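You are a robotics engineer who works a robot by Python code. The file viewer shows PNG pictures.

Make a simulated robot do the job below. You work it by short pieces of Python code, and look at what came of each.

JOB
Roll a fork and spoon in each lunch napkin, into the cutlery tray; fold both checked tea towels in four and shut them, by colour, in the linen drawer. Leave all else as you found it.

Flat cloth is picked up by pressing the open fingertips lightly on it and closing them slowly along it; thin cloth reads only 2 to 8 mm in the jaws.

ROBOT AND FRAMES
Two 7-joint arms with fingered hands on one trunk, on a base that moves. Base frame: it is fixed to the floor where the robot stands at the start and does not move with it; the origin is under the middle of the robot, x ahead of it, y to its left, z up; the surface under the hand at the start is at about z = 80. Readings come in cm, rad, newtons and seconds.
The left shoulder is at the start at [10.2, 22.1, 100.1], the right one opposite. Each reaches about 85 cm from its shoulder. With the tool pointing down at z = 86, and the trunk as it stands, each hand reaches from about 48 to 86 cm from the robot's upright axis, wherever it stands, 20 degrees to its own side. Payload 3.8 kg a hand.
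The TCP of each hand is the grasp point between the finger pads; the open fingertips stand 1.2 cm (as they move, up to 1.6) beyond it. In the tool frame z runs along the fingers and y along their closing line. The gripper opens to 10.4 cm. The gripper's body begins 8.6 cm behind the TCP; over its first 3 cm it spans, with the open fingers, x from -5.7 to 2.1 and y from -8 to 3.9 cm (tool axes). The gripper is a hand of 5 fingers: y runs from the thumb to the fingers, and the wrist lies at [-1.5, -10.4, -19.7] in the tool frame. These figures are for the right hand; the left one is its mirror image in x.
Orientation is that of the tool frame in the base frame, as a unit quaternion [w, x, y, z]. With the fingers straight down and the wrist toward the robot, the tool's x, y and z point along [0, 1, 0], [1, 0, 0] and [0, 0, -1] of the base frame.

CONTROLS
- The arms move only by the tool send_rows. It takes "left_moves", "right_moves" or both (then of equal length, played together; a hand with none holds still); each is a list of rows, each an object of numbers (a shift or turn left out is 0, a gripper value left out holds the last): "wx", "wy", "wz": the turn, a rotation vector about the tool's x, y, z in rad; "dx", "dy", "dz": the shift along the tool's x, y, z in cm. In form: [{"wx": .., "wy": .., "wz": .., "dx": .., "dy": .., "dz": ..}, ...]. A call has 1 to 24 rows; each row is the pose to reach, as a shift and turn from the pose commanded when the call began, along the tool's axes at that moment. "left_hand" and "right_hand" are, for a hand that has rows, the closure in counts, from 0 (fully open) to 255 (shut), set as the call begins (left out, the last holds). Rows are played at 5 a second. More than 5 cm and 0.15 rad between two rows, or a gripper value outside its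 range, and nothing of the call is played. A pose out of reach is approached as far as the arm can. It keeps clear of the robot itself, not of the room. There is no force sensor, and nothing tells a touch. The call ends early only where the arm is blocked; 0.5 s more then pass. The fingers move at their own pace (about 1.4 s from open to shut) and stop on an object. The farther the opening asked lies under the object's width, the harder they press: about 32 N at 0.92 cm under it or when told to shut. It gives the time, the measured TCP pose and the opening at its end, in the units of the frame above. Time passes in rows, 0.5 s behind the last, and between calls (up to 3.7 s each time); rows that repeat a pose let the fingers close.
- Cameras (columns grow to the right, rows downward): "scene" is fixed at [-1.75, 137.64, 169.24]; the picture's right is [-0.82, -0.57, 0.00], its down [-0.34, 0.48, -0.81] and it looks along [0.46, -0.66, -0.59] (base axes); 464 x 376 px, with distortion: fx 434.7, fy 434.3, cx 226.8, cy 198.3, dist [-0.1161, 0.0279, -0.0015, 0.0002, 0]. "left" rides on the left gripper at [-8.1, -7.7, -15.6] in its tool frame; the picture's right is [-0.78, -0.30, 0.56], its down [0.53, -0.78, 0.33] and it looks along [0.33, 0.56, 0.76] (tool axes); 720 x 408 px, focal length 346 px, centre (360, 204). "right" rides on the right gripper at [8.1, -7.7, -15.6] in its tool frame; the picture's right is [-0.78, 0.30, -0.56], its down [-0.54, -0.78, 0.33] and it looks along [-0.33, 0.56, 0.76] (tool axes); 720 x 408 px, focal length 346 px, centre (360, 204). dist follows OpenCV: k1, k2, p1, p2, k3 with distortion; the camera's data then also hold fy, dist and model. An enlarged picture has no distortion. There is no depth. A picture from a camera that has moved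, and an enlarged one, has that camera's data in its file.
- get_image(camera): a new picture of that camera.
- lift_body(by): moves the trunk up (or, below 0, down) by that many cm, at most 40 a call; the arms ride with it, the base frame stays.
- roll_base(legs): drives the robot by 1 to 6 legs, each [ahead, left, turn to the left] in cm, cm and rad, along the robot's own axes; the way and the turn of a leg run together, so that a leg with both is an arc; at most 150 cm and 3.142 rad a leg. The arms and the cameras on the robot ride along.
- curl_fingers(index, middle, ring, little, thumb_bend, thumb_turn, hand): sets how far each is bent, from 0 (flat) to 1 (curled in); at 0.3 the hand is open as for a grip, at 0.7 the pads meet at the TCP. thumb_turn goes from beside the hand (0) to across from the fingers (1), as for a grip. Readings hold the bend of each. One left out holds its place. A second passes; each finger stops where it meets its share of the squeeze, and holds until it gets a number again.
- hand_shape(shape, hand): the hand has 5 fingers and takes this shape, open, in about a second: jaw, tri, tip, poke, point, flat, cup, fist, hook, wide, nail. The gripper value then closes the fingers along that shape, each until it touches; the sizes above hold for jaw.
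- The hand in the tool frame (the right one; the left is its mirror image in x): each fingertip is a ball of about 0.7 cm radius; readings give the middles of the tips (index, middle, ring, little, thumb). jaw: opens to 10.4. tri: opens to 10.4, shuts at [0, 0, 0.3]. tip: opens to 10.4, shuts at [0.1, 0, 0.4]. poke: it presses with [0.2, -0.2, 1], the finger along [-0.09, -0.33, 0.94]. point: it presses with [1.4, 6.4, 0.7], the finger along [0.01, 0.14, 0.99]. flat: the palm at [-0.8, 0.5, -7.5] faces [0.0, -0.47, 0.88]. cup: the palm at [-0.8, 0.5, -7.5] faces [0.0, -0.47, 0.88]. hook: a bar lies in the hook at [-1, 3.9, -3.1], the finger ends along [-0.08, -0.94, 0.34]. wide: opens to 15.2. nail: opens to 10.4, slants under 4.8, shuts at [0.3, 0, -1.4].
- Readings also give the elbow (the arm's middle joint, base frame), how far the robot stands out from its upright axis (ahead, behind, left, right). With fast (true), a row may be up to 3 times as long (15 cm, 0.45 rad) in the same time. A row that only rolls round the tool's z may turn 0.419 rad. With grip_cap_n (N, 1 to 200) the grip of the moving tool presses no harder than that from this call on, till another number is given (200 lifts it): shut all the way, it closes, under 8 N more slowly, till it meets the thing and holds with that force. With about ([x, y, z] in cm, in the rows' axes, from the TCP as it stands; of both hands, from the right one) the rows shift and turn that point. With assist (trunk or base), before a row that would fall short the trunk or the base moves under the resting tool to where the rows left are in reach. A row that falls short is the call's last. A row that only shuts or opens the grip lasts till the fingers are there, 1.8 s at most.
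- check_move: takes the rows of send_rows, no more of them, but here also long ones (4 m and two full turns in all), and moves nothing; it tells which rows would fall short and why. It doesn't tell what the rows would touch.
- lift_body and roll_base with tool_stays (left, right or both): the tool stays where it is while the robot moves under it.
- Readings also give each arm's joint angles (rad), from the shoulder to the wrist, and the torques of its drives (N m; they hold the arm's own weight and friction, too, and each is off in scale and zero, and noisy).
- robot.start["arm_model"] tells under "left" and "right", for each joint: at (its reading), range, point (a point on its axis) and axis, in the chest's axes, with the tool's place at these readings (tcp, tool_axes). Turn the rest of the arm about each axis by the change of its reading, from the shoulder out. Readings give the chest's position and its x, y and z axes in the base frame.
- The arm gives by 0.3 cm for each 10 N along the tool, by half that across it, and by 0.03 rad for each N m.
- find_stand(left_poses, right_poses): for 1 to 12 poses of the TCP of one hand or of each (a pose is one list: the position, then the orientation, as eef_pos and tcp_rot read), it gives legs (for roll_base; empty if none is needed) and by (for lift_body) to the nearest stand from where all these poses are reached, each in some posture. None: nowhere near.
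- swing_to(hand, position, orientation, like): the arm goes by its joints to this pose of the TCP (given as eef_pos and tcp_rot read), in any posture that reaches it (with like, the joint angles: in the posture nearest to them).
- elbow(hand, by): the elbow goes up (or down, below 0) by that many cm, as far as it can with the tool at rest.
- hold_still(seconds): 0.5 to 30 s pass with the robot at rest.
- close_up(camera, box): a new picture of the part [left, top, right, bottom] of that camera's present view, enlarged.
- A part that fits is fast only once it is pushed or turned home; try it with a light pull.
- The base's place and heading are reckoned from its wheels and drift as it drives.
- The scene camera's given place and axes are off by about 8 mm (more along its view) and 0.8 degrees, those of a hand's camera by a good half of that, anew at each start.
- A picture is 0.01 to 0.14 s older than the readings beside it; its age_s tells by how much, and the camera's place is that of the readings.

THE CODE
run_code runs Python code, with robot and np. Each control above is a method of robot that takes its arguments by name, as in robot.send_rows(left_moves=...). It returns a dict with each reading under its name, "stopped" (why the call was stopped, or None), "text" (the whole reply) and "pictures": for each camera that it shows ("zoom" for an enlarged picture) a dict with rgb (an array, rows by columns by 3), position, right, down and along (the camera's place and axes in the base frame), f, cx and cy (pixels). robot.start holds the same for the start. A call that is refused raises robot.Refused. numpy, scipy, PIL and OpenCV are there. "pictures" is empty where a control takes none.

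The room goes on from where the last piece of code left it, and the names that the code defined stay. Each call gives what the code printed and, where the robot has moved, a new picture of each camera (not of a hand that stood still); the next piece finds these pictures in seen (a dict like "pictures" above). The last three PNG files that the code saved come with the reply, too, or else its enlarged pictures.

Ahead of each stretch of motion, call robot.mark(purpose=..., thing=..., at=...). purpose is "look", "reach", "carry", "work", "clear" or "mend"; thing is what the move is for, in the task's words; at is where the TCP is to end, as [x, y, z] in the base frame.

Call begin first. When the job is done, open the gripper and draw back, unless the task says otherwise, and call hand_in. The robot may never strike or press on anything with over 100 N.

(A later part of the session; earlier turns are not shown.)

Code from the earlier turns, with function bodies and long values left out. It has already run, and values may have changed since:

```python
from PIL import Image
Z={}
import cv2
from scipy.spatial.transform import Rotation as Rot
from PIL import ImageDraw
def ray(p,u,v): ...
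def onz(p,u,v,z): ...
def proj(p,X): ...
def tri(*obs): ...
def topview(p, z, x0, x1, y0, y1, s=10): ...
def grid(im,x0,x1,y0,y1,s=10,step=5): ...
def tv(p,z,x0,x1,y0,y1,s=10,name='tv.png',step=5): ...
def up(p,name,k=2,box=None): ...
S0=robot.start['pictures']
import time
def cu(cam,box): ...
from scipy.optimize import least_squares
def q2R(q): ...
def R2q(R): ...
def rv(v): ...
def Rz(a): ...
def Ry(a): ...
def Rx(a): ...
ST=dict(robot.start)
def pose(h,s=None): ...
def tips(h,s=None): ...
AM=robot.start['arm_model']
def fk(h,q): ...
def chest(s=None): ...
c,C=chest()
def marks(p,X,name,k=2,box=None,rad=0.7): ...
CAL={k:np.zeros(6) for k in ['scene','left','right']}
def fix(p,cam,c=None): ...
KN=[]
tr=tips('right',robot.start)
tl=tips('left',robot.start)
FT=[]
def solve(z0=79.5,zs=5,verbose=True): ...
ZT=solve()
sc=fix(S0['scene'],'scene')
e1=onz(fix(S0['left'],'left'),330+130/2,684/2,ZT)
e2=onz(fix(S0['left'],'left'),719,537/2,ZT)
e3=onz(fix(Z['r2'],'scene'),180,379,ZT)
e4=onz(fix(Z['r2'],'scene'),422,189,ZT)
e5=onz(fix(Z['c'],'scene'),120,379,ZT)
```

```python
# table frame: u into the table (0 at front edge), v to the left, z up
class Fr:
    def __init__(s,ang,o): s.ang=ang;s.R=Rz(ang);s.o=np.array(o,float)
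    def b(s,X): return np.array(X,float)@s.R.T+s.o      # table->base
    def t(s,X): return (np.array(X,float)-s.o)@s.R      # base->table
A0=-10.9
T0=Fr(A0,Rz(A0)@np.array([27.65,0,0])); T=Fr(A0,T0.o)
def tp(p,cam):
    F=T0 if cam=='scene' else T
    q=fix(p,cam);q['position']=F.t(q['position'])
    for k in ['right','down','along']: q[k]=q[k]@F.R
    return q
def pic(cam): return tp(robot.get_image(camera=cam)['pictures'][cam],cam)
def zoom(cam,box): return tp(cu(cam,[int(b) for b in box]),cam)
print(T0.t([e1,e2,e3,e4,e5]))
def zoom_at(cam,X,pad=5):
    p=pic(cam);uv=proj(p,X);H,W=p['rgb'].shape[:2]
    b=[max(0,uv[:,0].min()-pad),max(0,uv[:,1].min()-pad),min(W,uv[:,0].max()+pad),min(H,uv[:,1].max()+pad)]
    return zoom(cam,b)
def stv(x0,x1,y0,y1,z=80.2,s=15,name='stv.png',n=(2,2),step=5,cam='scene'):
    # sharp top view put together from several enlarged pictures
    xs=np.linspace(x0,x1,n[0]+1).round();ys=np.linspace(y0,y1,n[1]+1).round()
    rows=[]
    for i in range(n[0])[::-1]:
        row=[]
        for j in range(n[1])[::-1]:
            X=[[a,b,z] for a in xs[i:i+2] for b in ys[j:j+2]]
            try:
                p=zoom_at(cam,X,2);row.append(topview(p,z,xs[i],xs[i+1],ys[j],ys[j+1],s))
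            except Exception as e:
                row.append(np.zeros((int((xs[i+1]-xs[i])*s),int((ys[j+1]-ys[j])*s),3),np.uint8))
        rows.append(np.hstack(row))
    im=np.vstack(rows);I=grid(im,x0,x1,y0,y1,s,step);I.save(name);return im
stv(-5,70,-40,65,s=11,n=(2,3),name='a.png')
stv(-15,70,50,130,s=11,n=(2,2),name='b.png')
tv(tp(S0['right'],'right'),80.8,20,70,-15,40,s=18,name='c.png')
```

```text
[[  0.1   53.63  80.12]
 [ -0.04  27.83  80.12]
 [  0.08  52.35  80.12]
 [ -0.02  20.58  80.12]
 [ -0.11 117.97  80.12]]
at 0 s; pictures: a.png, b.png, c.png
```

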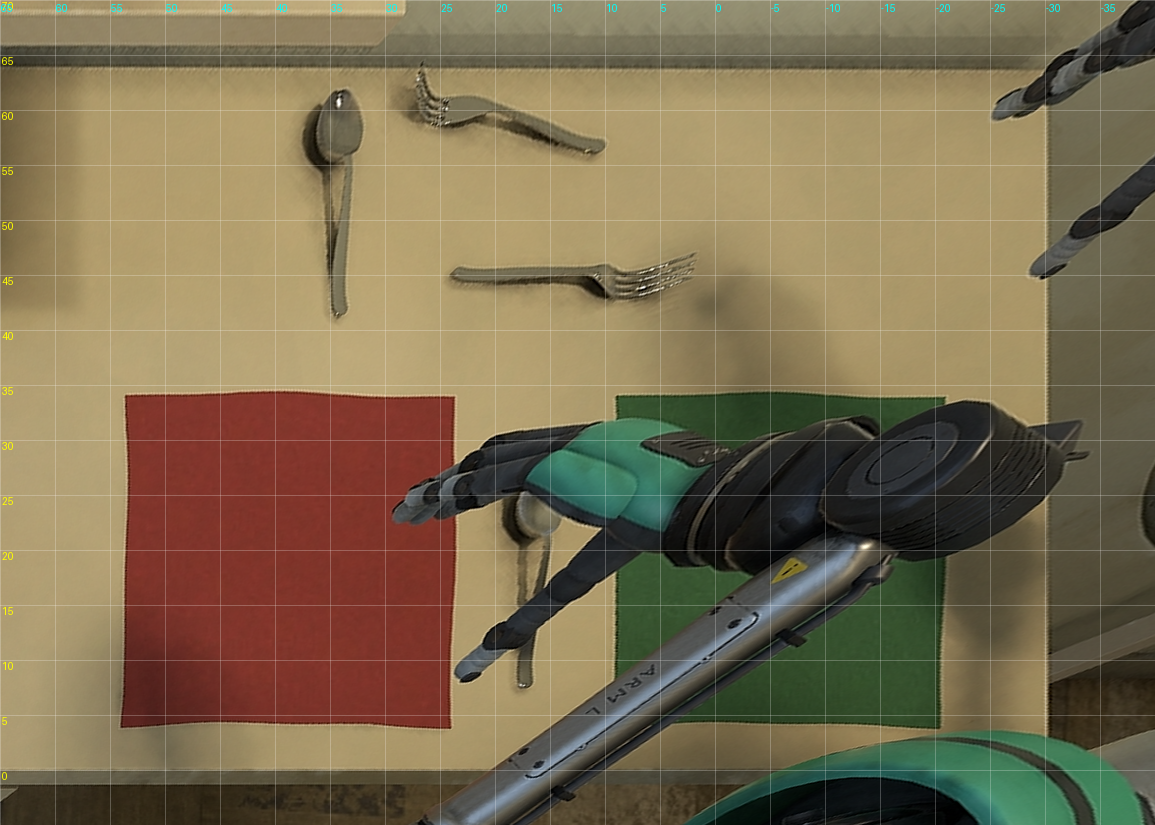

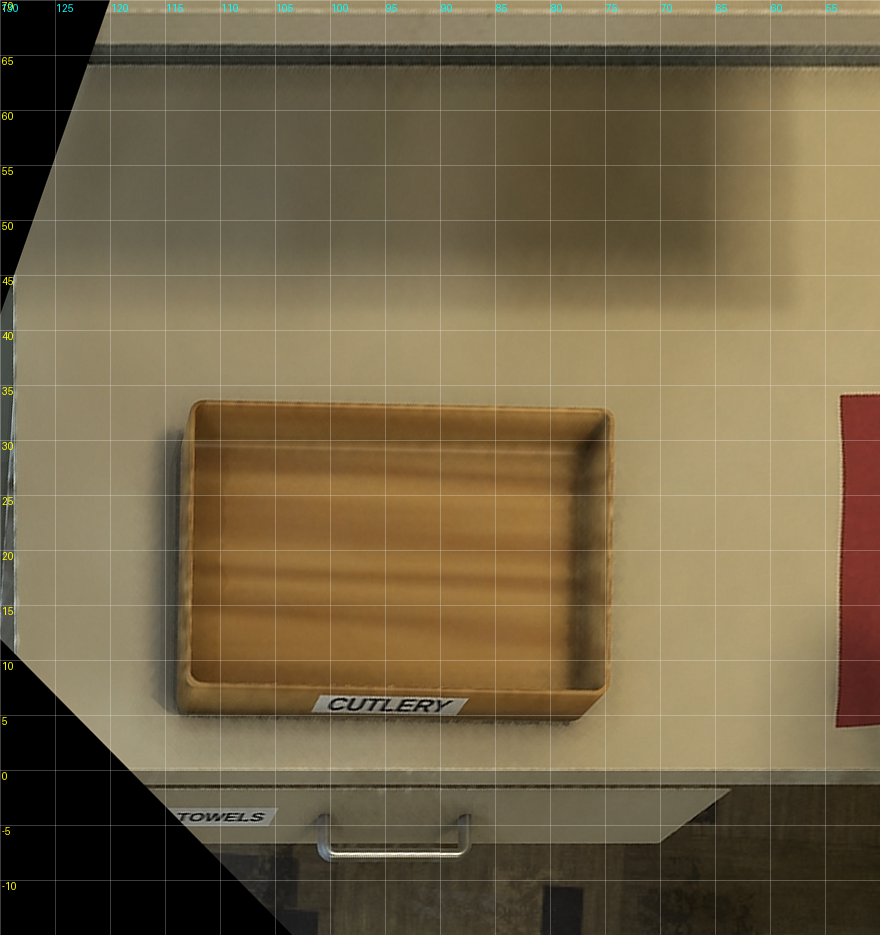

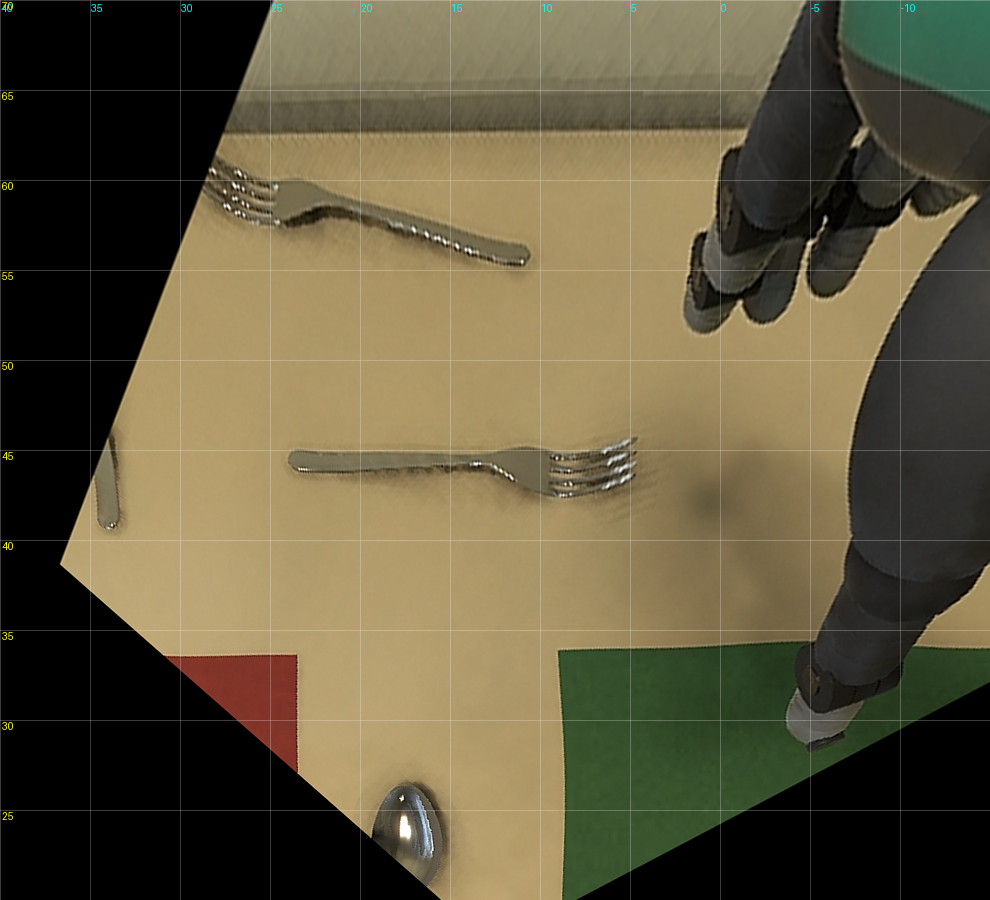

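```python
from scipy.spatial.transform import Slerp
from scipy.interpolate import PchipInterpolator
RD=np.array([[0,1,0],[1,0,0],[0,0,-1.]])
def ori(yaw=0,pitch=0,roll=0):
    # yaw about vertical; pitch>0: fingers point away from the wrist side (wrist sinks); roll about the closing line (>0: fingers point to the left)
    return Rz(yaw)@Ry(-pitch)@Rx(roll)@RD
def P(u,v,z,yaw=0,pitch=0,roll=0): return (np.array([u,v,z],float),ori(yaw,pitch,roll))
def tob(W): return T.b(W[0]),T.R@W[1]
def tot(W): return T.t(W[0]),T.R.T@W[1]
def ypr(R):
    a=Rot.from_matrix(R@RD.T).as_euler('ZYX',degrees=True);return np.array([a[0],-a[1],a[2]])
CMD={h:(pose(h)[0],RD.copy()) for h in ['left','right']}
def cur(h): return tot(CMD[h])
def meas(h): return tot(pose(h))
def ttips(h): return T.t(tips(h))
def lst(W):
    p,R=tob(W);return [float(x) for x in p]+R2q(R)
def rows_of(h,Ws,start=None):
    p0,R0=start or CMD[h];out=[]
    for W in Ws:
        p,R=tob(W);d=R0.T@(p-p0);w=Rot.from_matrix(R0.T@R).as_rotvec()
        out.append(dict(zip(['dx','dy','dz','wx','wy','wz'],[float(x) for x in np.r_[d,w]])))
    return out
def chk(L=None,R=None):
    kw={}
    if L: kw['left_moves']=rows_of('left',L)
    if R: kw['right_moves']=rows_of('right',R)
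    try: return robot.check_move(**kw)['text']
    except robot.Refused as e: return 'refused '+str(e)
def ik(h,W,q0=None,ch=None,n=1,margin=0.0):
    c,C=ch or chest();p,R=tob(W);p=C.T@(p-c);R=C.T@R
    rg=np.array(AM[h]['range']);lo,hi=rg[:,0]+margin,rg[:,1]-margin
    best=[];rs=np.random.RandomState(0)
    for k in range(n):
        s=np.clip(q0 if (k==0 and q0 is not None) else (ST[h+'_joint angles'] if k==0 else rs.uniform(lo,hi)),lo+1e-3,hi-1e-3)
        def f(q):
            a,B,_=fk(h,q);return np.r_[a-p,20*Rot.from_matrix(B.T@R).as_rotvec(),0.02*(q-s)]
        o=least_squares(f,s,bounds=(lo,hi),max_nfev=60)
        best.append((float(np.linalg.norm(o.fun[:6])),o.x))
    best.sort(key=lambda t:t[0]);return best
for h in CMD: print(h,cur(h)[0],ypr(cur(h)[1]))
print('spoonB',chk(L=[P(52,34.5,90,-90),P(52,34.5,81,-90)]))
print('forkB',chk(L=[P(58,20,90,-12),P(58,20,81,-12)]))
print('spoonA',chk(R=[P(18,17.3,90,90),P(18,17.3,81,90)]))
print('forkA',chk(R=[P(44.5,14,90,0),P(44.5,14,81,0)]))
print('put red',chk(L=[P(24,41,90,0),P(24,41,81,0)]))
print('put green',chk(R=[P(24,-7,90,0),P(24,-7,81,0)]))
print(robot.find_stand(left_poses=[lst(P(52,34.5,81,-90)),lst(P(58,20,81,-12)),lst(P(24,41,81,0))],right_poses=[lst(P(18,17.3,81,90)),lst(P(44.5,14,81,0)),lst(P(24,-7,81,0))]))
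print('orange tip',tri((tp(Z['b'],'scene'),216,183),(tp(Z['l2'],'left'),190,195)))
```

```text
left [ 2.39 45.7  97.96] [10.9 -0.   0. ]
right [31.91  3.78 98.22] [10.9 -0.   0. ]
spoonB left hand would fall short: row 1, 2 (row 1: joint 2 at its end (1 is at the shoulder); short by 16.2 cm and 0.541 rad; no clear posture reaches the last pose from here; it does with the base 30.0 cm ahead and 0.0 to the left; with assist the robot looks for a place from which the rows are in reach)
left fingertips at the last pose, as now bent (base frame): [[83.0, 13.3, 80.7], [84.7, 12.9, 80.6], [86.3, 12.4, 81.0], [87.8, 12.4, 82.9], [85.8, 24.6, 80.8]]
forkB left hand would fall short: row 1, 2 (row 1: joint 2 at its end (1 is at the shoulder); short by 18.8 cm and 0.122 rad; no clear posture reaches the last pose from here; it does with the base 20.0 cm ahead and 0.0 to the left; with assist the robot looks for a place from which the rows are in reach)
left fingertips at the last pose, as now bent (base frame): [[92.9, 0.7, 80.7], [93.7, 2.2, 80.6], [94.5, 3.7, 81.0], [94.8, 5.2, 82.9], [82.4, 5.8, 80.8]]
spoonA every row is in reach
right fingertips at the last pose, as now bent (base frame): [[48.5, 14.1, 80.7], [50.2, 13.9, 80.6], [51.9, 13.5, 81.0], [53.3, 13.1, 82.9], [46.9, 2.5, 80.8]]
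forkA every row is in reach
right fingertips at the last pose, as now bent (base frame): [[79.2, -0.5, 80.7], [79.0, -2.2, 80.6], [78.7, -3.8, 81.0], [78.2, -5.3, 82.9], [67.6, 1.1, 80.8]]
put red every row is in reach
left fingertips at the last pose, as now bent (base frame): [[64.0, 28.8, 80.7], [64.4, 30.5, 80.6], [64.8, 32.1, 81.0], [64.8, 33.7, 82.9], [52.6, 31.6, 80.8]]
put green every row is in reach
right fingertips at the last pose, as now bent (base frame): [[55.1, -17.2, 80.7], [54.9, -18.9, 80.6], [54.6, -20.6, 81.0], [54.1, -22.0, 82.9], [43.5, -15.6, 80.8]]
{'stopped': None, 'text': 'legs: None\nby: None', 'legs': None, 'by': None, 'pictures': {}}
orange tip (array([ 45.85,  88.78, 103.83]), [0.47, 0.47])
at 0 s; pictures: scene
```

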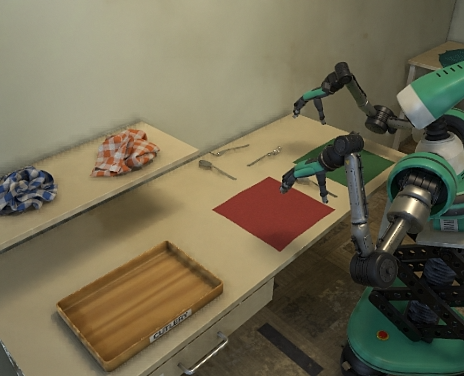

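```python
Z['rb']=zoom('scene',[300,120,464,376]);up(Z['rb'],'a.png',2)
Z['fa']=zoom('scene',[240,138,288,176]);up(Z['fa'],'b.png',2)
Z['fb']=zoom('scene',[194,135,254,185]);up(Z['fb'],'c.png',2)
print(robot.start['text'])
```

```text
t: 0.0
left_eef_pos: [38.14, 39.19, 97.96]
left_tcp_rot: [0.001, 0.707, 0.707, -0.001]
left_gripper_width: 10.38
left_shape: jaw
left_bend: [0.3, 0.3, 0.3, 0.3, 0.3, 0.97]
left_fingertips: [[-0.59, 5.8, 0.32], [1.13, 5.86, 0.43], [2.84, 6.04, 0.05], [4.3, 5.63, -1.97], [0.01, -5.84, 0.24]]
left_joint angles: [0.407, 1.115, 0.88, 2.297, 1.44, -2.011, 0.389]
left_joint torques: [5.89, 14.43, 2.69, -0.72, -0.25, 0.52, -0.16]
left_elbow: [12.85, 49.41, 89.49]
right_eef_pos: [59.2, -7.55, 98.22]
right_tcp_rot: [-0.001, 0.707, 0.707, 0.0]
right_gripper_width: 10.36
right_shape: jaw
right_bend: [0.3, 0.3, 0.3, 0.3, 0.3, 0.97]
right_fingertips: [[0.57, 5.78, 0.25], [-1.17, 5.87, 0.4], [-2.76, 5.91, 0.0], [-4.27, 5.75, -1.91], [-0.01, -5.96, 0.12]]
right_joint angles: [1.637, 0.342, -0.703, 1.751, 0.723, -2.011, 0.817]
right_joint torques: [13.86, 0.41, 5.12, 0.95, -0.44, 0.73, -0.14]
right_elbow: [37.92, -29.79, 94.69]
trunk travel left (down, up): [-10.0, 35.6]
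robot x, y, heading: [0.31, 0.05, 0.002]
stands out: [66.7, 32.8, 56.5, 37.4]
chest position: [6.46, 0.12, 101.36]
chest axes: [[0.9459, 0.0, -0.3246], [0.0, 1.0, -0.0001], [0.3246, 0.0001, 0.9459]]
at 0 s; pictures: a.png, b.png, c.png
```

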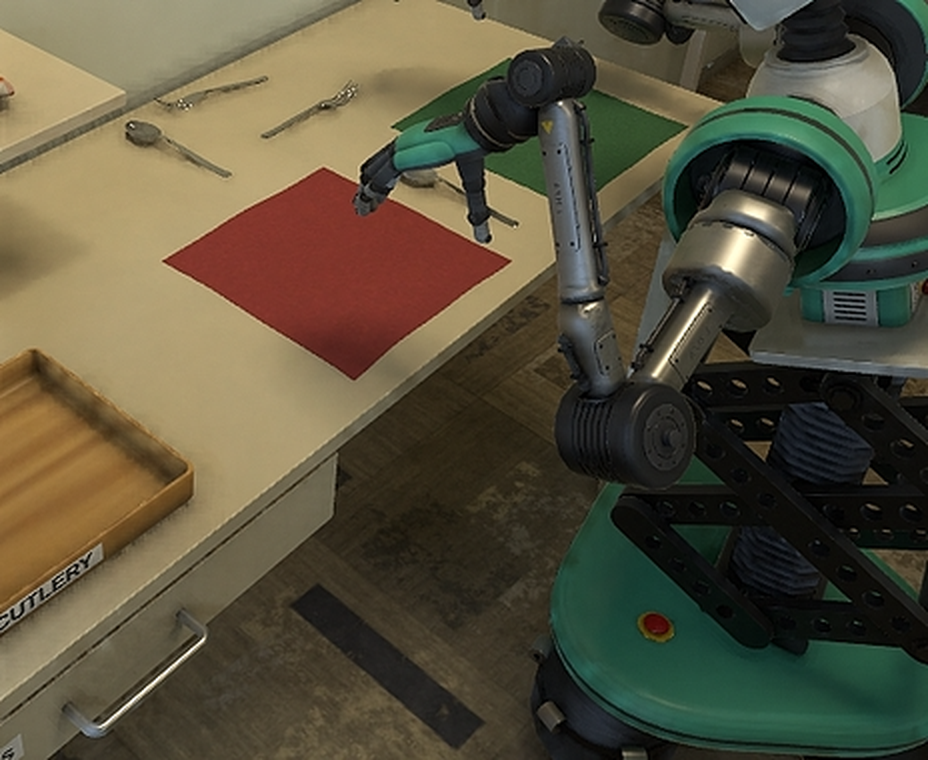

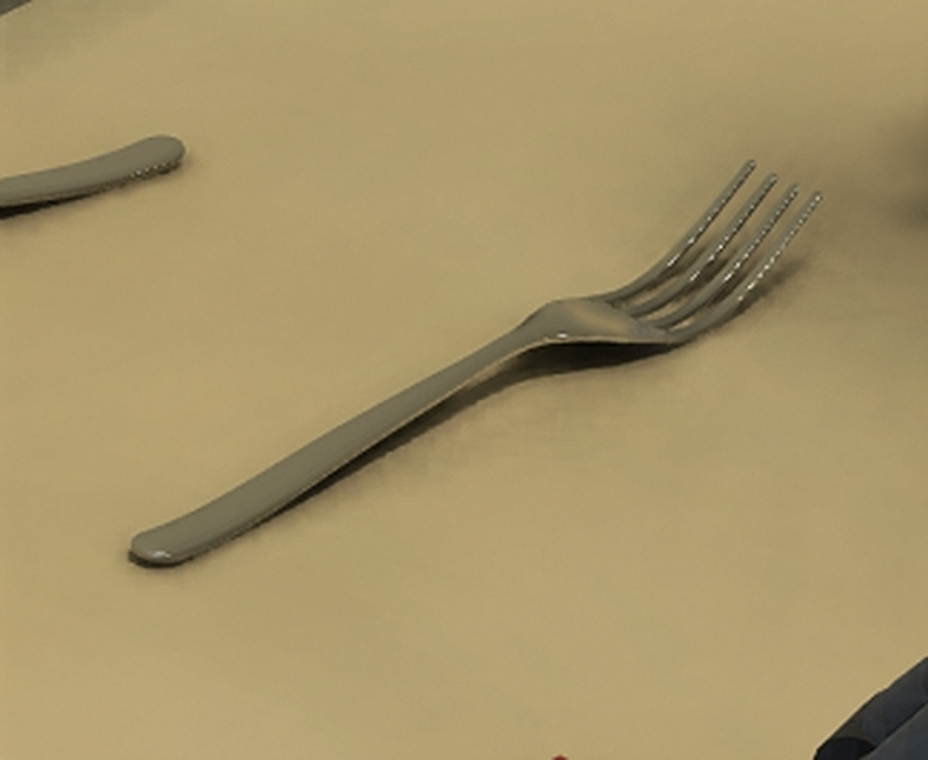

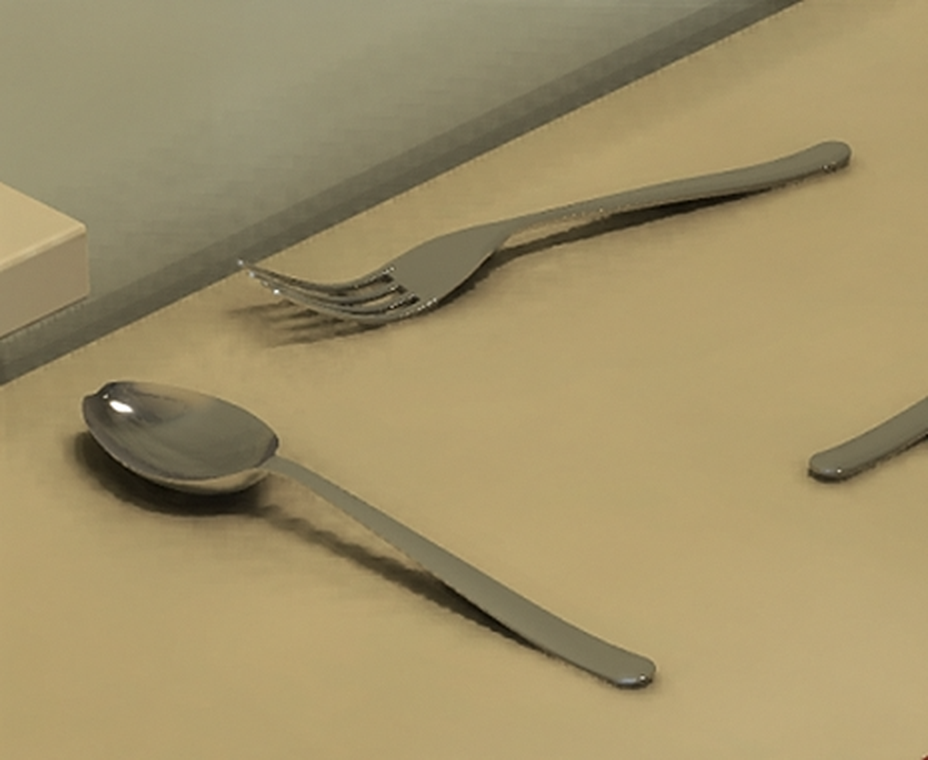

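```python
f1=tp(Z['f1'],'right');R0=tp(S0['right'],'right')
print('A end',tri((Z['fa'],77,273.5),(f1,190,62)))
print('A neck',tri((Z['fa'],262,166),(f1,380,232)))
print('A root',tri((Z['fa'],317,160.5),(f1,432,292)))
print('A tip',tri((Z['fa'],375.5,80),(f1,528,338)))
Z['f2']=zoom('right',[225,0,345,130]);up(Z['f2'],'a.png',1.5)
Z['s1']=zoom('right',[0,230,120,340]);
Z['sa']=zoom('scene',[290,168,340,206]);up(Z['sa'],'b.png',2)
def onv(p,u,v,val,ax=1):
    o,d=ray(p,u,v);return o+d*(val-o[ax])/d[ax]
e=onz(Z['fb'],316,334,80.45);print('spoonB end',e)
for nm,(u,v) in dict(mid=(215,277),neck=(140,232),tip=(47,195)).items(): print(nm,onv(Z['fb'],u,v,e[1]))
```

```text
A end (array([44.7 , 23.66, 80.37]), [0.1, 0.1])
A neck (array([44.03, 12.92, 81.39]), [0.04, 0.04])
A root (array([44.02,  9.39, 80.33]), [0.1, 0.1])
A tip (array([44.61,  4.78, 82.17]), [0.01, 0.01])
spoonB end [41.58 34.34 80.45]
mid [48.75 34.34 80.71]
neck [54.29 34.34 81.08]
tip [61.53 34.34 80.37]
at 0 s; pictures: a.png, b.png
```

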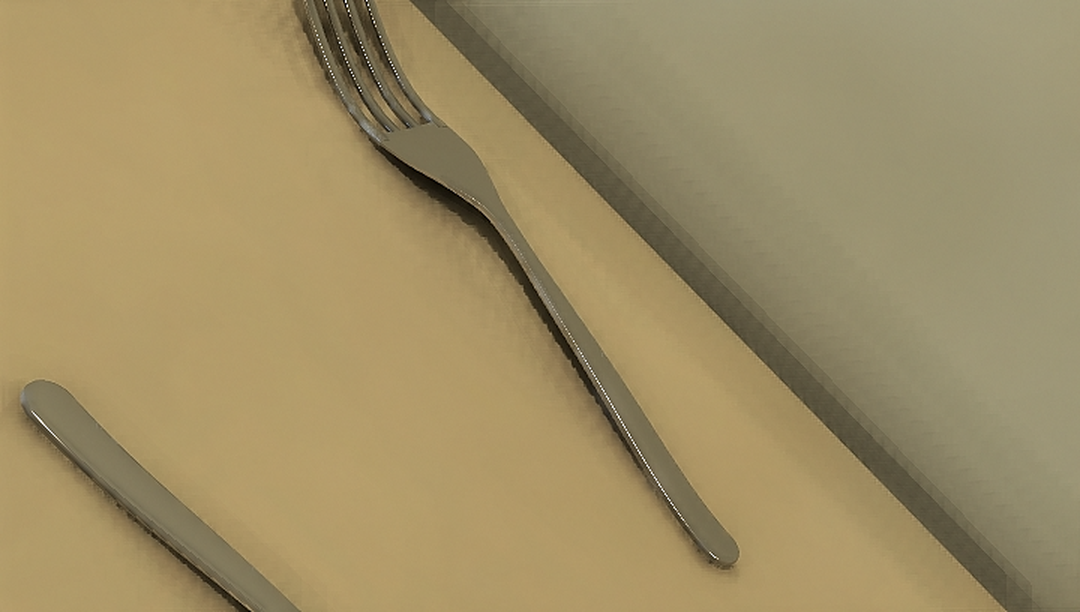

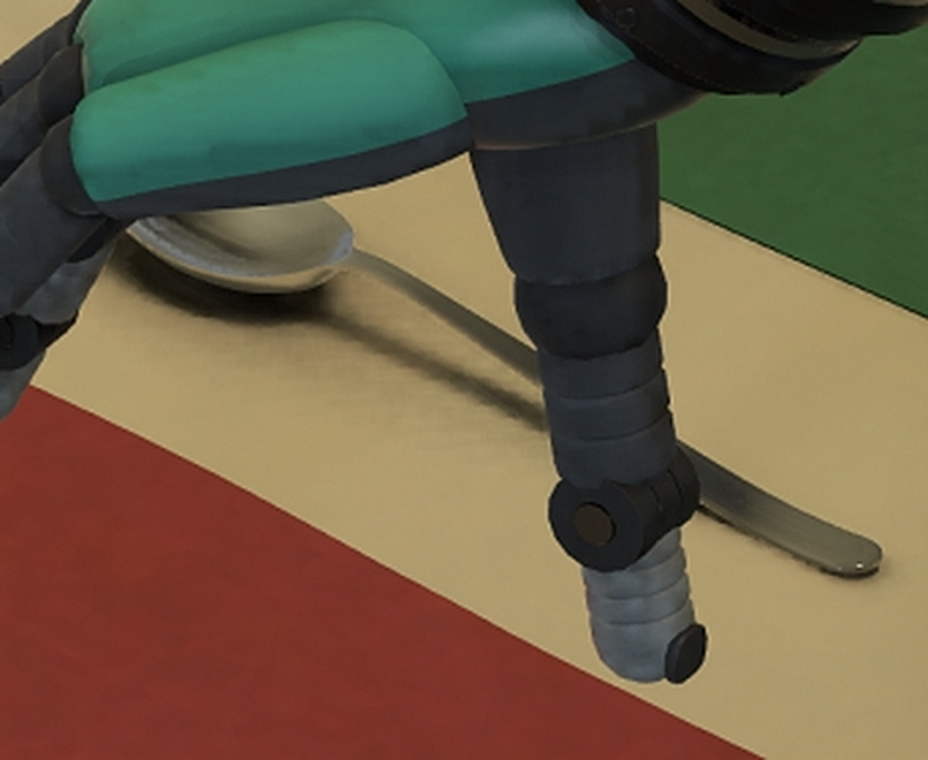

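```python
f2=Z['f2']
print('B end',tri((Z['fb'],416,77),(f2,477,362)))
print('B neck',tri((Z['fb'],255,113),(f2,331,142)))
print('B root',tri((Z['fb'],206,142),(f2,274,86)))
e=onz(Z['sa'],429,277,80.45);print('spoonA end',e)
print('spoonA neck',[onz(Z['sa'],180,129,z) for z in (81.0,81.4,81.8)], 'tip',[onz(R0,56,250,z) for z in (81.0,81.4,81.8)])
def fs(L=None,R=None):
    kw={}
    if L: kw['left_poses']=[lst(w) for w in L]
    if R: kw['right_poses']=[lst(w) for w in R]
    r=robot.find_stand(**kw);return r['legs'],r['by']
print('green',fs(L=[P(6,6,80.8),P(33,6,80.8),P(20,6,95)],R=[P(6,-17.7,80.8),P(33,-17.7,80.8),P(20,-17.7,95)]))
print('red',fs(L=[P(6,51,80.8),P(33,51,80.8),P(20,51,95)],R=[P(6,27,80.8),P(33,27,80.8),P(20,27,95)]))
for p in (0,10,20,30):
    print('forkB',p,fs(L=[P(58,20,81.2,-12,p)]),fs(R=[P(58,20,81.2,-12,p)]))
for r in (0,10,20,30,40):
    print('spoonB',r,fs(L=[P(51.5,34.3,81.2,-90,0,r)]),fs(R=[P(51.5,34.3,81.2,90,0,-r)]))
```

```text
B end (array([56.07, 11.22, 80.58]), [0.01, 0.01])
B neck (array([58.6 , 21.46, 81.26]), [0.11, 0.11])
B root (array([59.2 , 24.7 , 80.57]), [0.05, 0.05])
spoonA end [ 7.67 17.5  80.45]
spoonA neck [array([20.39, 16.28, 81.  ]), array([20.05, 16.82, 81.4 ]), array([19.71, 17.35, 81.8 ])] tip [array([26.19, 18.01, 81.  ]), array([26.14, 17.91, 81.4 ]), array([26.1 , 17.82, 81.8 ])]
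green ([[7.5, 0.0, 0.0], [0.0, 0.0, -0.262]], 20.0)
red ([[7.5, 7.5, 0.0], [0.0, 0.0, 0.262]], 0.0)
forkB 0 ([[15.0, 0.0, 0.0], [0.0, 0.0, -0.262]], 0.0) ([[22.5, 15.0, 0.0]], 0.0)
forkB 10 ([[15.0, 0.0, 0.0], [0.0, 0.0, -0.262]], 0.0) ([[22.5, 15.0, 0.0]], 0.0)
forkB 20 ([[15.0, 0.0, 0.0]], 0.0) ([[15.0, 15.0, 0.0]], 0.0)
forkB 30 ([[15.0, 0.0, 0.0]], 0.0) ([[15.0, 15.0, 0.0]], 0.0)
spoonB 0 ([[22.5, 15.0, 0.0], [0.0, 0.0, -0.262]], 0.0) ([[15.0, 15.0, 0.0], [0.0, 0.0, 0.524]], 0.0)
spoonB 10 ([[22.5, 15.0, 0.0], [0.0, 0.0, -0.262]], 0.0) ([[22.5, 15.0, 0.0]], 0.0)
spoonB 20 ([[22.5, 15.0, 0.0]], 0.0) ([[22.5, 15.0, 0.0]], 0.0)
spoonB 30 ([[15.0, 0.0, 0.0], [0.0, 0.0, -0.262]], 0.0) ([[15.0, 22.5, 0.0]], 0.0)
spoonB 40 ([[15.0, 7.5, 0.0]], 0.0) ([[15.0, 15.0, 0.0]], 0.0)
at 0 s; pictures: scene
```

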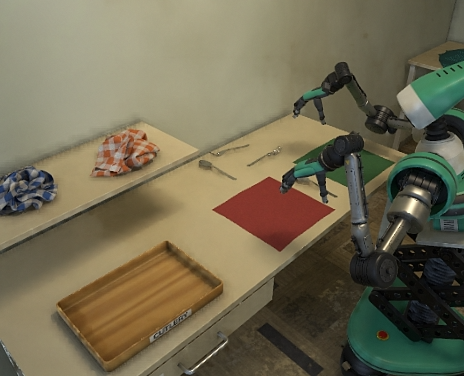

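```python
def ch_at(u,v,head,c=(6.15,0,101.36),pit=18.94):
    o=T.b([u,v,0]);R=T.R@Rz(head)
    return o+R@np.array(c),R@Ry(pit)
def reach(h,W,ch,n=4,margin=0.03):
    b=ik(h,W,ch=ch,n=n,margin=margin);return round(b[0][0],1),b[0][1]
t0=time.time()
for (u,v,hd) in [(-27.3,0,10.9),(-27.3,0,0),(-24,0,0),(-24,0,-10),(-21,0,0),(-24,10,0),(-24,35,0),(-24,40,10),(-24,40,20),(-27,40,25)]:
    ch=ch_at(u,v,hd)
    print((u,v,hd),'forkB L',[reach('left',P(58.2,20,81.3,-13,p),ch,2)[0] for p in (0,10,20)],'R',[reach('right',P(58.2,20,81.3,-13,p),ch,2)[0] for p in (0,10,20)],
      'spoonB L',[reach('left',P(51.5,34.3,81.3,-90,0,r),ch,2)[0] for r in (7,20,35)],'R',[reach('right',P(51.5,34.3,81.3,90,0,-r),ch,2)[0] for r in (7,20,35)])
print(time.time()-t0)
```

```text
(-27.3, 0, 10.9) forkB L [5.7, 3.6, 1.6] R [8.0, 6.6, 5.5] spoonB L [8.8, 6.0, 3.0] R [10.9, 8.7, 6.3]
(-27.3, 0, 0) forkB L [2.5, 0.3, 0.0] R [11.7, 10.5, 9.5] spoonB L [6.3, 3.5, 0.5] R [14.8, 12.9, 10.9]
(-24, 0, 0) forkB L [0.1, 0.0, 0.0] R [9.7, 8.5, 7.5] spoonB L [4.2, 1.4, 0.0] R [12.8, 10.9, 8.9]
(-24, 0, -10) forkB L [0.0, 0.0, 0.0] R [13.9, 12.9, 12.1] spoonB L [2.4, 0.0, 0.0] R [17.5, 15.8, 14.1]
(-21, 0, 0) forkB L [0.0, 0.0, 0.0] R [7.9, 6.8, 5.9] spoonB L [2.3, 0.0, 0.0] R [11.1, 9.2, 7.3]
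(-24, 10, 0) forkB L [0.5, 0.0, 0.0] R [5.6, 4.0, 2.7] spoonB L [2.4, 0.0, 0.0] R [8.3, 5.9, 3.3]
(-24, 35, 0) forkB L [6.2, 4.2, 2.3] R [0.0, 0.0, 0.0] spoonB L [2.4, 0.0, 0.0] R [2.2, 0.0, 0.0]
(-24, 40, 10) forkB L [12.4, 10.7, 9.3] R [0.0, 0.0, 0.0] spoonB L [6.1, 3.3, 0.1] R [0.0, 0.0, 0.0]
(-24, 40, 20) forkB L [17.4, 15.9, 14.6] R [0.0, 0.0, 0.0] spoonB L [9.4, 6.8, 3.9] R [0.0, 0.0, 0.0]
(-27, 40, 25) forkB L [22.1, 20.7, 19.5] R [0.0, 0.0, 0.0] spoonB L [13.5, 11.1, 8.4] R [0.0, 0.0, 0.0]
51.49841570854187
at 0 s; pictures: none, as the robot has not moved
```

```python
from scipy.interpolate import CubicHermiteSpline
HN={'L':'left','R':'right'}
def c6(h): 
    p,R=cur(h);return np.r_[p,ypr(R)]
def w6(w): return np.r_[np.array(w,float),np.zeros(6-len(w))]
def plan(paths,v=4.0,w=0.125,ns=None):
    # paths: {hand:[waypoints]} of equal length; returns {hand:[poses]}
    K={h:np.array([c6(h)]+[w6(x) for x in ws]) for h,ws in paths.items()}
    n=len(next(iter(K.values())))-1
    vs=np.broadcast_to(v,(n,));dur=np.zeros(n)
    for h,k in K.items():
        for i in range(n):
            a=Rot.from_matrix(ori(*k[i,3:]).T@ori(*k[i+1,3:])).magnitude()
            dur[i]=max(dur[i],np.linalg.norm(k[i+1,:3]-k[i,:3])/vs[i],a/w,0.3)
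    if ns is not None: dur=np.array(ns,float)
    for it in range(40):
        t=np.r_[0,np.cumsum(dur)];N=max(1,int(np.ceil(t[-1]-1e-6)));ts=np.arange(1,N+1)*t[-1]/N
        out={};bad=set()
        for h,k in K.items():
            if n>1:
                d=PchipInterpolator(t,k).derivative()(t)
            else: d=np.zeros_like(k)
            d[0]=0.6*(k[1]-k[0])/dur[0];d[-1]=0.5*(k[-1]-k[-2])/dur[-1]
            s=CubicHermiteSpline(t,k,d)(ts);Ws=[P(*x) for x in s];out[h]=Ws
            prev=cur(h)
            for tt,W in zip(ts,Ws):
                if np.linalg.norm(W[0]-prev[0])>4.9 or Rot.from_matrix(prev[1].T@W[1]).magnitude()>0.142:
                    bad.add(min(n-1,max(0,int(np.searchsorted(t,tt-.5*t[-1]/N))-1)))
                prev=W
        if not bad: return out
        for i in bad: dur[i]*=1.06
    raise Exception('no plan')
LOG=[]
def take(r):
    for k,x in r.items():
        if k not in('pictures',): ST[k]=x
    LOG.append({k:x for k,x in r.items() if k not in ('pictures','text')})
def resync(hs=('left','right')):
    for h in hs:
        p,R=pose(h);CMD[h]=(p,R)
def rep(hs=('left','right')):
    for h in hs:
        p,R=meas(h);pc,Rc=cur(h)
        print(h,'at',p,ypr(R).round(1),'err',p-pc,'w',ST[h+'_gripper_width'],'tipz',ttips(h)[:,2],'elbow',T.t(ST[h+'_elbow']).round(0))
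def play(out,lh=None,rh=None,cap=None,**extra):
    N=len(next(iter(out.values())));nc=int(np.ceil(N/24));per=int(np.ceil(N/nc))
    for a in range(0,N,per):
        kw=dict(extra)
        for h,Ws in out.items(): kw[h+'_moves']=rows_of(h,Ws[a:a+per])
        if a==0:
            if lh is not None: kw['left_hand']=int(lh)
            if rh is not None: kw['right_hand']=int(rh)
            if cap is not None: kw['grip_cap_n']=cap
        r=robot.send_rows(**kw);take(r)
        for h,Ws in out.items(): CMD[h]=tob(Ws[a:a+per][-1])
        if r['stopped'] or 'short' in r['text']:
            print('STOPPED',r['stopped'],'\n',r['text']);rep(list(out));resync(list(out));raise Exception('stopped')
    return r
def precheck(out):
    N=len(next(iter(out.values())));idx=sorted(set(np.linspace(0,N-1,min(N,24)).round().astype(int)))
    kw={h+'_moves':rows_of(h,[Ws[i] for i in idx]) for h,Ws in out.items()}
    return robot.check_move(**kw)['text']
def go(L=None,R=None,lh=None,rh=None,cap=None,v=4.0,w=0.125,ns=None,dry=False,force=False,quiet=False,**extra):
    paths={h:x for h,x in (('left',L),('right',R)) if x is not None}
    out=plan(paths,v,w,ns);tx=precheck(out)
    if dry: print(len(next(iter(out.values()))),'rows',tx);return out
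    if 'fall short' in tx and not force: print(tx);raise Exception('would fall short')
    r=play(out,lh,rh,cap,**extra)
    if not quiet: rep(list(paths))
    return r
def grip(lh=None,rh=None,cap=None,n=1):
    out={h:[cur(h)]*n for h,x in (('left',lh),('right',rh)) if x is not None}
    r=play(out,lh,rh,cap);rep(list(out));return r
def mark(purpose,thing,at): robot.mark(purpose=purpose,thing=thing,at=[round(float(x),1) for x in T.b(np.array(at[:3],float))])
def shape(s,h): r=robot.hand_shape(shape=s,hand=h);take(r);return r
go(R=[(22,14,93,65,0,-4),(18.2,17.5,86,90,0,-6),(18.2,17.5,81.8,90,0,-6),(18.2,17.5,86,90,0,-6),(23.5,-6.4,86,0,0,-6),(23.5,-6.4,82,0,0,-6)],dry=True)
print(ori(90,0,-6))
mark('reach','spoon',(18.2,17.5,81.8))
shape('tri','right');print(ST['right_fingertips'],ST['right_bend'])
go(R=[(21,15,92,72,0,-5),(18.2,17.5,85.5,90,0,-6)],rh=178)
print(ST['right_fingertips'],ST['right_bend'])
```

```text
32 rows every row is in reach
right fingertips at the last pose, as now bent (base frame): [[54.7, -16.6, 81.6], [54.5, -18.3, 81.7], [54.2, -19.9, 82.3], [53.7, -21.1, 84.3], [43.1, -14.9, 81.8]]
[[-0.99  0.    0.1 ]
 [ 0.    1.   -0.  ]
 [-0.1   0.   -0.99]]
[[0.76, 5.83, 0.32], [-0.93, 5.91, 0.38], [-2.51, -0.85, -4.98], [-3.62, -0.83, -5.51], [-0.01, -5.96, 0.12]] [0.31, 0.3, 0.92, 0.92, 0.3, 0.97]
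right at [18.08 17.48 85.49] [90.2 -0.  -6.1] err [-0.12 -0.02 -0.01] w 3.35 tipz [84.97 85.28 91.17 92.07 85.2 ] elbow [ 14. -22.  89.]
[[0.84, 2.26, 0.43], [-0.93, 2.28, 0.31], [-2.48, -0.72, -5.45], [-3.61, -0.76, -6.23], [0.07, -2.42, 0.28]] [0.58, 0.58, 0.95, 0.96, 0.57, 1.0]
at 4 s; pictures: scene, right
```

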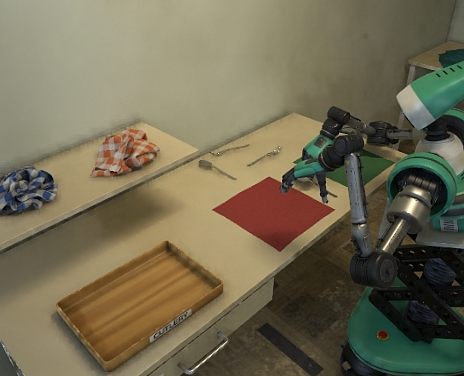

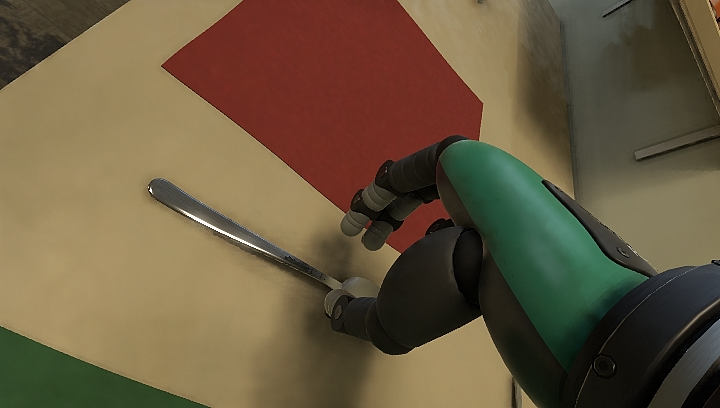

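```python
p=pic('right');R1=p
print('near-right corner red',onz(p,162,66,80.25),'far-right?',onz(p,482,103,80.25))
print('end',tri((p,157,187),(Z['sa'],429,277)))
print('neck',tri((p,338,286),(Z['sa'],180,129)))
for u,v in [(200,212),(250,239),(300,266),(338,286)]: print(onv(p,u,v,17.55))
print(ST['right_joint angles'])
c,C=chest()
for z in (85.5,81.8):
    b=ik('right',P(18.2,17.5,z,90,0,-6));print(b[0][1],T.t(c+C@fk('right',b[0][1])[2][3]))
Z['t']=zoom('scene',[300,100,420,200])
```

```text
near-right corner red [ 3.78 24.02 80.25] far-right? [32.85 52.98 80.25]
end (array([ 7.76, 17.35, 80.34]), [0.01, 0.01])
neck (array([19.69, 17.43, 81.87]), [0.03, 0.03])
[10.33 17.55 80.03]
[13.52 17.55 80.54]
[17.02 17.55 81.09]
[19.87 17.55 81.63]
[1.454, 0.321, -0.96, 1.89, 1.194, -1.456, -0.084]
[ 1.46  0.32 -0.96  1.89  1.19 -1.46 -0.08] [ 13.94 -21.46  89.22]
[ 1.39  0.35 -1.    1.9   1.14 -1.4  -0.1 ] [ 13.11 -22.35  87.46]
at 4 s; pictures: 073_zoom.png
```

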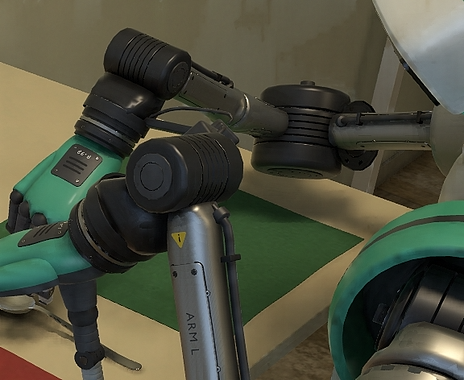

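```python
def untp(p,cam):
    # table-frame, corrected picture -> raw base-frame picture
    F=T0 if cam=='scene' else T
    q=dict(p);B2=F.R@np.stack([p['right'],p['down'],p['along']],1);c=CAL[cam]
    B=B2@rv(c[3:]/100).T;q['right'],q['down'],q['along']=B.T;q['position']=F.b(p['position'])-B@c[:3];return q
raw=robot.get_image(camera='right')['pictures']['right']
RAW={k:untp(Z[k],'scene') for k in ['sa','fa','fb']};RAW['f2']=untp(Z['f2'],'right')
def subpix(p,u,v,w=5):
    g=cv2.cvtColor(p['rgb'],cv2.COLOR_RGB2LAB)[:,:,1].astype(np.float32)
    c=cv2.cornerSubPix(g,np.array([[[u,v]]],np.float32),(w,w),(-1,-1),(3,40,0.01));return c[0,0]
print(subpix(raw,482,103),subpix(raw,162,66))
FT[0][0].append(('right',raw,*subpix(raw,482,103),1))
FT.append(([('scene',Z['r2'],358.5,187,1.5),('right',raw,*subpix(raw,162,66),1)],0.15))
FT.append(([('scene',RAW['sa'],429,277,3),('right',raw,157,187,2)],0.3))
KN=[k for k in KN if not (k[0]=='scene' and k[2]==167)]
tr=tips('right')
up(raw,'a.png',4,box=(300,170,460,340))
ZT=solve()
print(proj(fix(raw,'right'),tr))
```

```text
[482.75 103.05] [160.64  65.39]
{'scene': array([-0.33, -0.15,  1.12,  1.35,  0.96,  1.54]), 'left': array([ 0.16,  0.09, -0.16, -0.68,  0.28, -0.36]), 'right': array([ 0.16, -0.04, -0.51, -0.1 ,  0.72,  0.59])} 
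zt 79.95493924613388 0.17894947460522515 
 [-0.6 -0.2  1.1  1.3  1.   1.5  0.5  0.3 -0.3 -1.1  0.5 -0.6  0.5 -0.1 -1.  -0.2  1.2  1.   0.1  0.1  0.1 -0.1 -0.  -0.3 -0.3  0.1 -0.1  0.1 -0.1  0.1 -0.2
 -0.4  0.  -0.2  0.3 -0.2 -0.9  0.6  0.3 -0.1  0.2  0.  -0.5  0.5  1.1 -0.3 -0.   1.   0.4  0.1 -1.4 -0.2  0.9  0.8  0.3  0.5 -0.3 -0.  -0.3 -0.4 -0.2 -0.2
 -0.   0.1 -0.   0.5 -0.2  0.  -0.2 -0.2  0.2 -0.5 -0.1 -0.1 -0.1 -0.4 -0.1 -0.1  0.4  0.2  0.1  0.2  0.   0.1  0.1 -0.2 -0.  -0.2 -0.   0. ] 
 [[70.54 41.32 80.11]
 [41.18 47.36 80.13]
 [64.94 11.61 80.07]
 [62.38 -2.99 80.1 ]
 [75.71  9.81 80.34]
 [84.43 -5.62 80.34]
 [74.1  20.7  80.37]
 [35.36 17.76 80.12]
 [38.06 10.39 80.26]]
[[350.85 225.86]
 [374.76 239.65]
 [458.85 278.84]
 [489.53 288.09]
 [337.29 304.89]]
at 4 s; pictures: a.png
```

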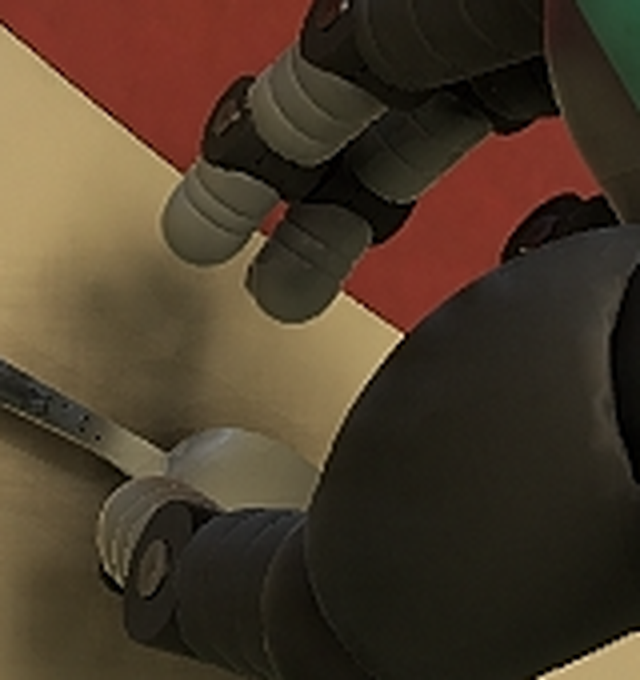

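```python
take(robot.elbow(hand='right',by=5));rep(['right'])
go(R=[(18.05,17.45,81.45,90,0,-6)],v=1.6)
grip(rh=255,cap=10)
print(ST['right_fingertips'])
mark('carry','spoon',(23.5,-6.3,81.7))
go(R=[(18.05,17.45,85.5,90,0,-6)],v=1.4)
```

```text
right at [18.06 17.48 85.5 ] [90.   0.  -6.1] err [-0.14 -0.02  0.  ] w 3.35 tipz [84.98 85.29 91.18 92.08 85.21] elbow [ 15. -24.  94.]
right at [17.92 17.21 81.46] [90.2  0.1 -6.1] err [-0.13 -0.24  0.01] w 3.35 tipz [80.95 81.25 87.14 88.04 81.17] elbow [ 14. -25.  92.]
right at [17.91 17.21 81.46] [90.   0.1 -6. ] err [-0.14 -0.24  0.01] w 0.1 tipz [81.1  81.37 87.68 88.46 81.29] elbow [ 14. -25.  92.]
[[0.77, 0.36, 0.28], [-0.9, 0.13, 0.18], [-2.54, -0.69, -5.99], [-3.64, -0.79, -6.66], [-0.01, -0.66, 0.17]]
right at [18.05 17.37 85.33] [90.   0.1 -5.9] err [ 0.   -0.08 -0.17] w 0.0 tipz [84.9  85.15 91.91 92.57 85.16] elbow [ 15. -24.  94.]
at 9 s; pictures: scene, right
```

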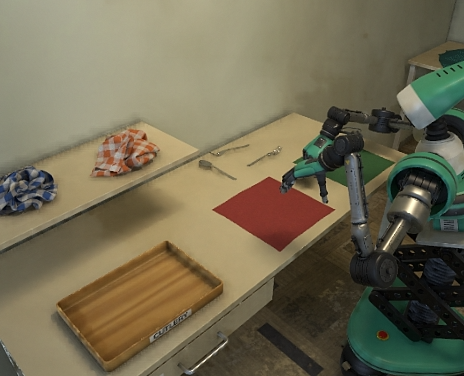

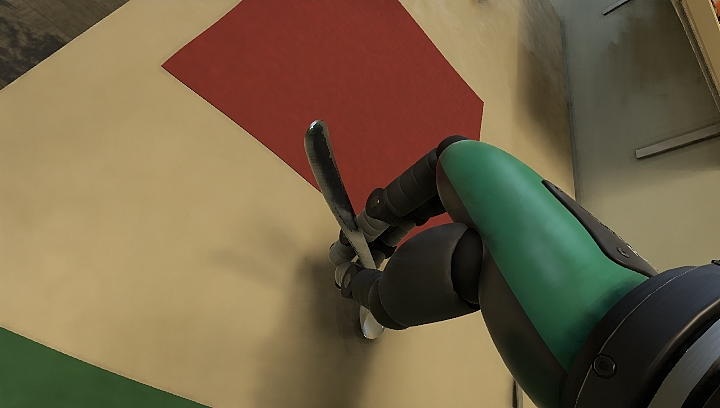

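```python
p=zoom('right',[270,100,450,350]);up(p,'a.png',1.5)
s=zoom('scene',[285,150,345,205]);up(s,'b.png',2)
print(ST['right_fingertips'],ST['right_bend'])
```

```text
[[0.93, 0.11, 0.34], [-0.83, 0.12, 0.27], [-2.49, -0.49, -6.36], [-3.63, -0.6, -6.91], [0.03, -0.67, 0.17]] [0.71, 0.71, 1.0, 1.0, 0.69, 1.0]
at 9 s; pictures: a.png, b.png
```

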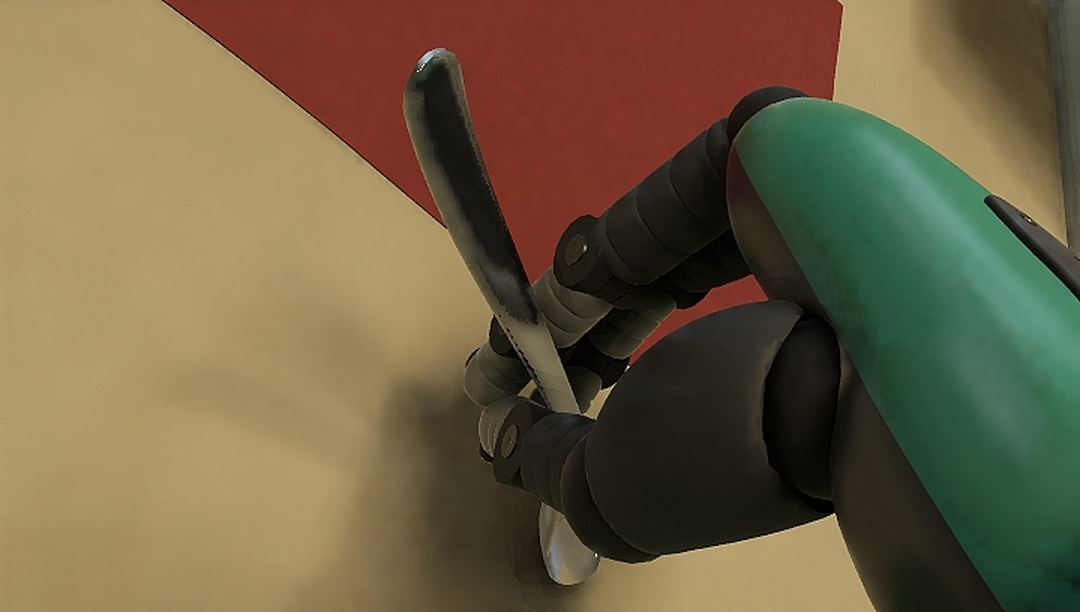

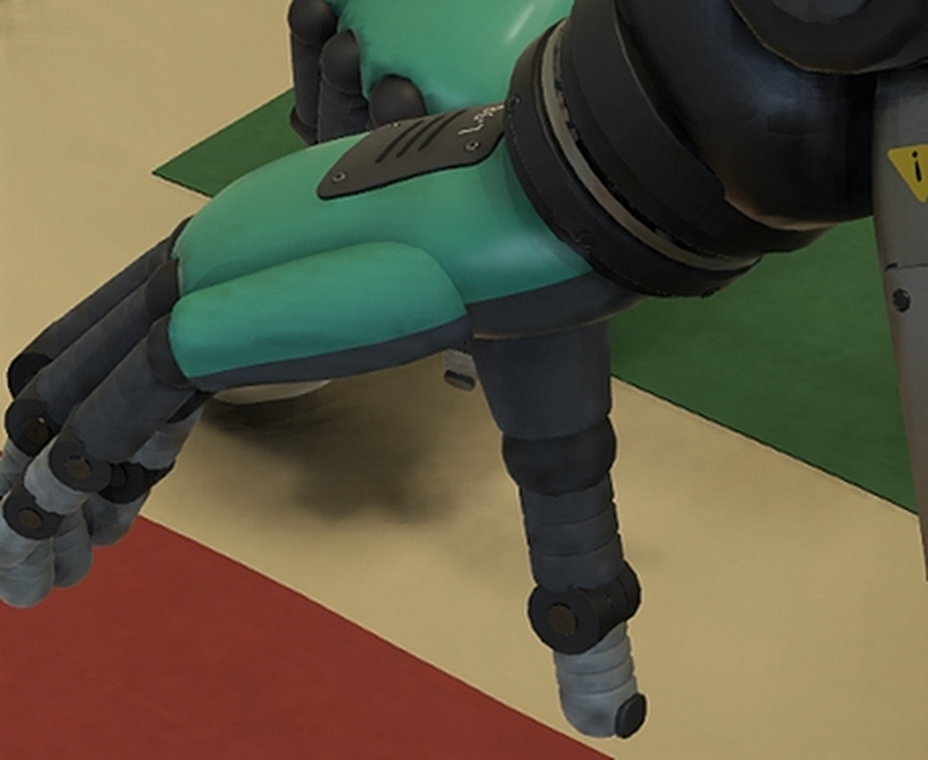

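```python
print(ttips('right'))
for val in (16.8,17.3,17.8):
    a=onv(p,435/1.5,52/1.5,val);b=onv(p,572/1.5,585/1.5,val);m=onv(p,565/1.5,410/1.5,val)
    print(a,m,b,np.linalg.norm(a-b))
print(onz(s,135,200,80.2),onz(s,135,200,81.2))
print(p['f'],p['position'])
s=zoom('scene',[280,140,330,200]);up(s,'b.png',2)
```

```text
[[17.16 17.48 84.9 ]
 [18.9  17.49 85.15]
 [19.88 16.86 91.91]
 [20.96 16.75 92.57]
 [18.04 16.7  85.16]]
[10.21 16.8  92.78] [17.56 16.8  87.35] [26.53 16.8  78.15] 21.918335788514916
[10.34 17.3  92.26] [18.2  17.3  86.47] [27.78 17.3  76.64] 23.414723238945676
[10.48 17.8  91.75] [18.84 17.8  85.58] [29.03 17.8  75.12] 24.91111068937645
[23.91 16.73 80.2 ] [23.02 18.06 81.2 ]
564.2 [  8.21   9.48 100.32]
at 9 s; pictures: b.png
```

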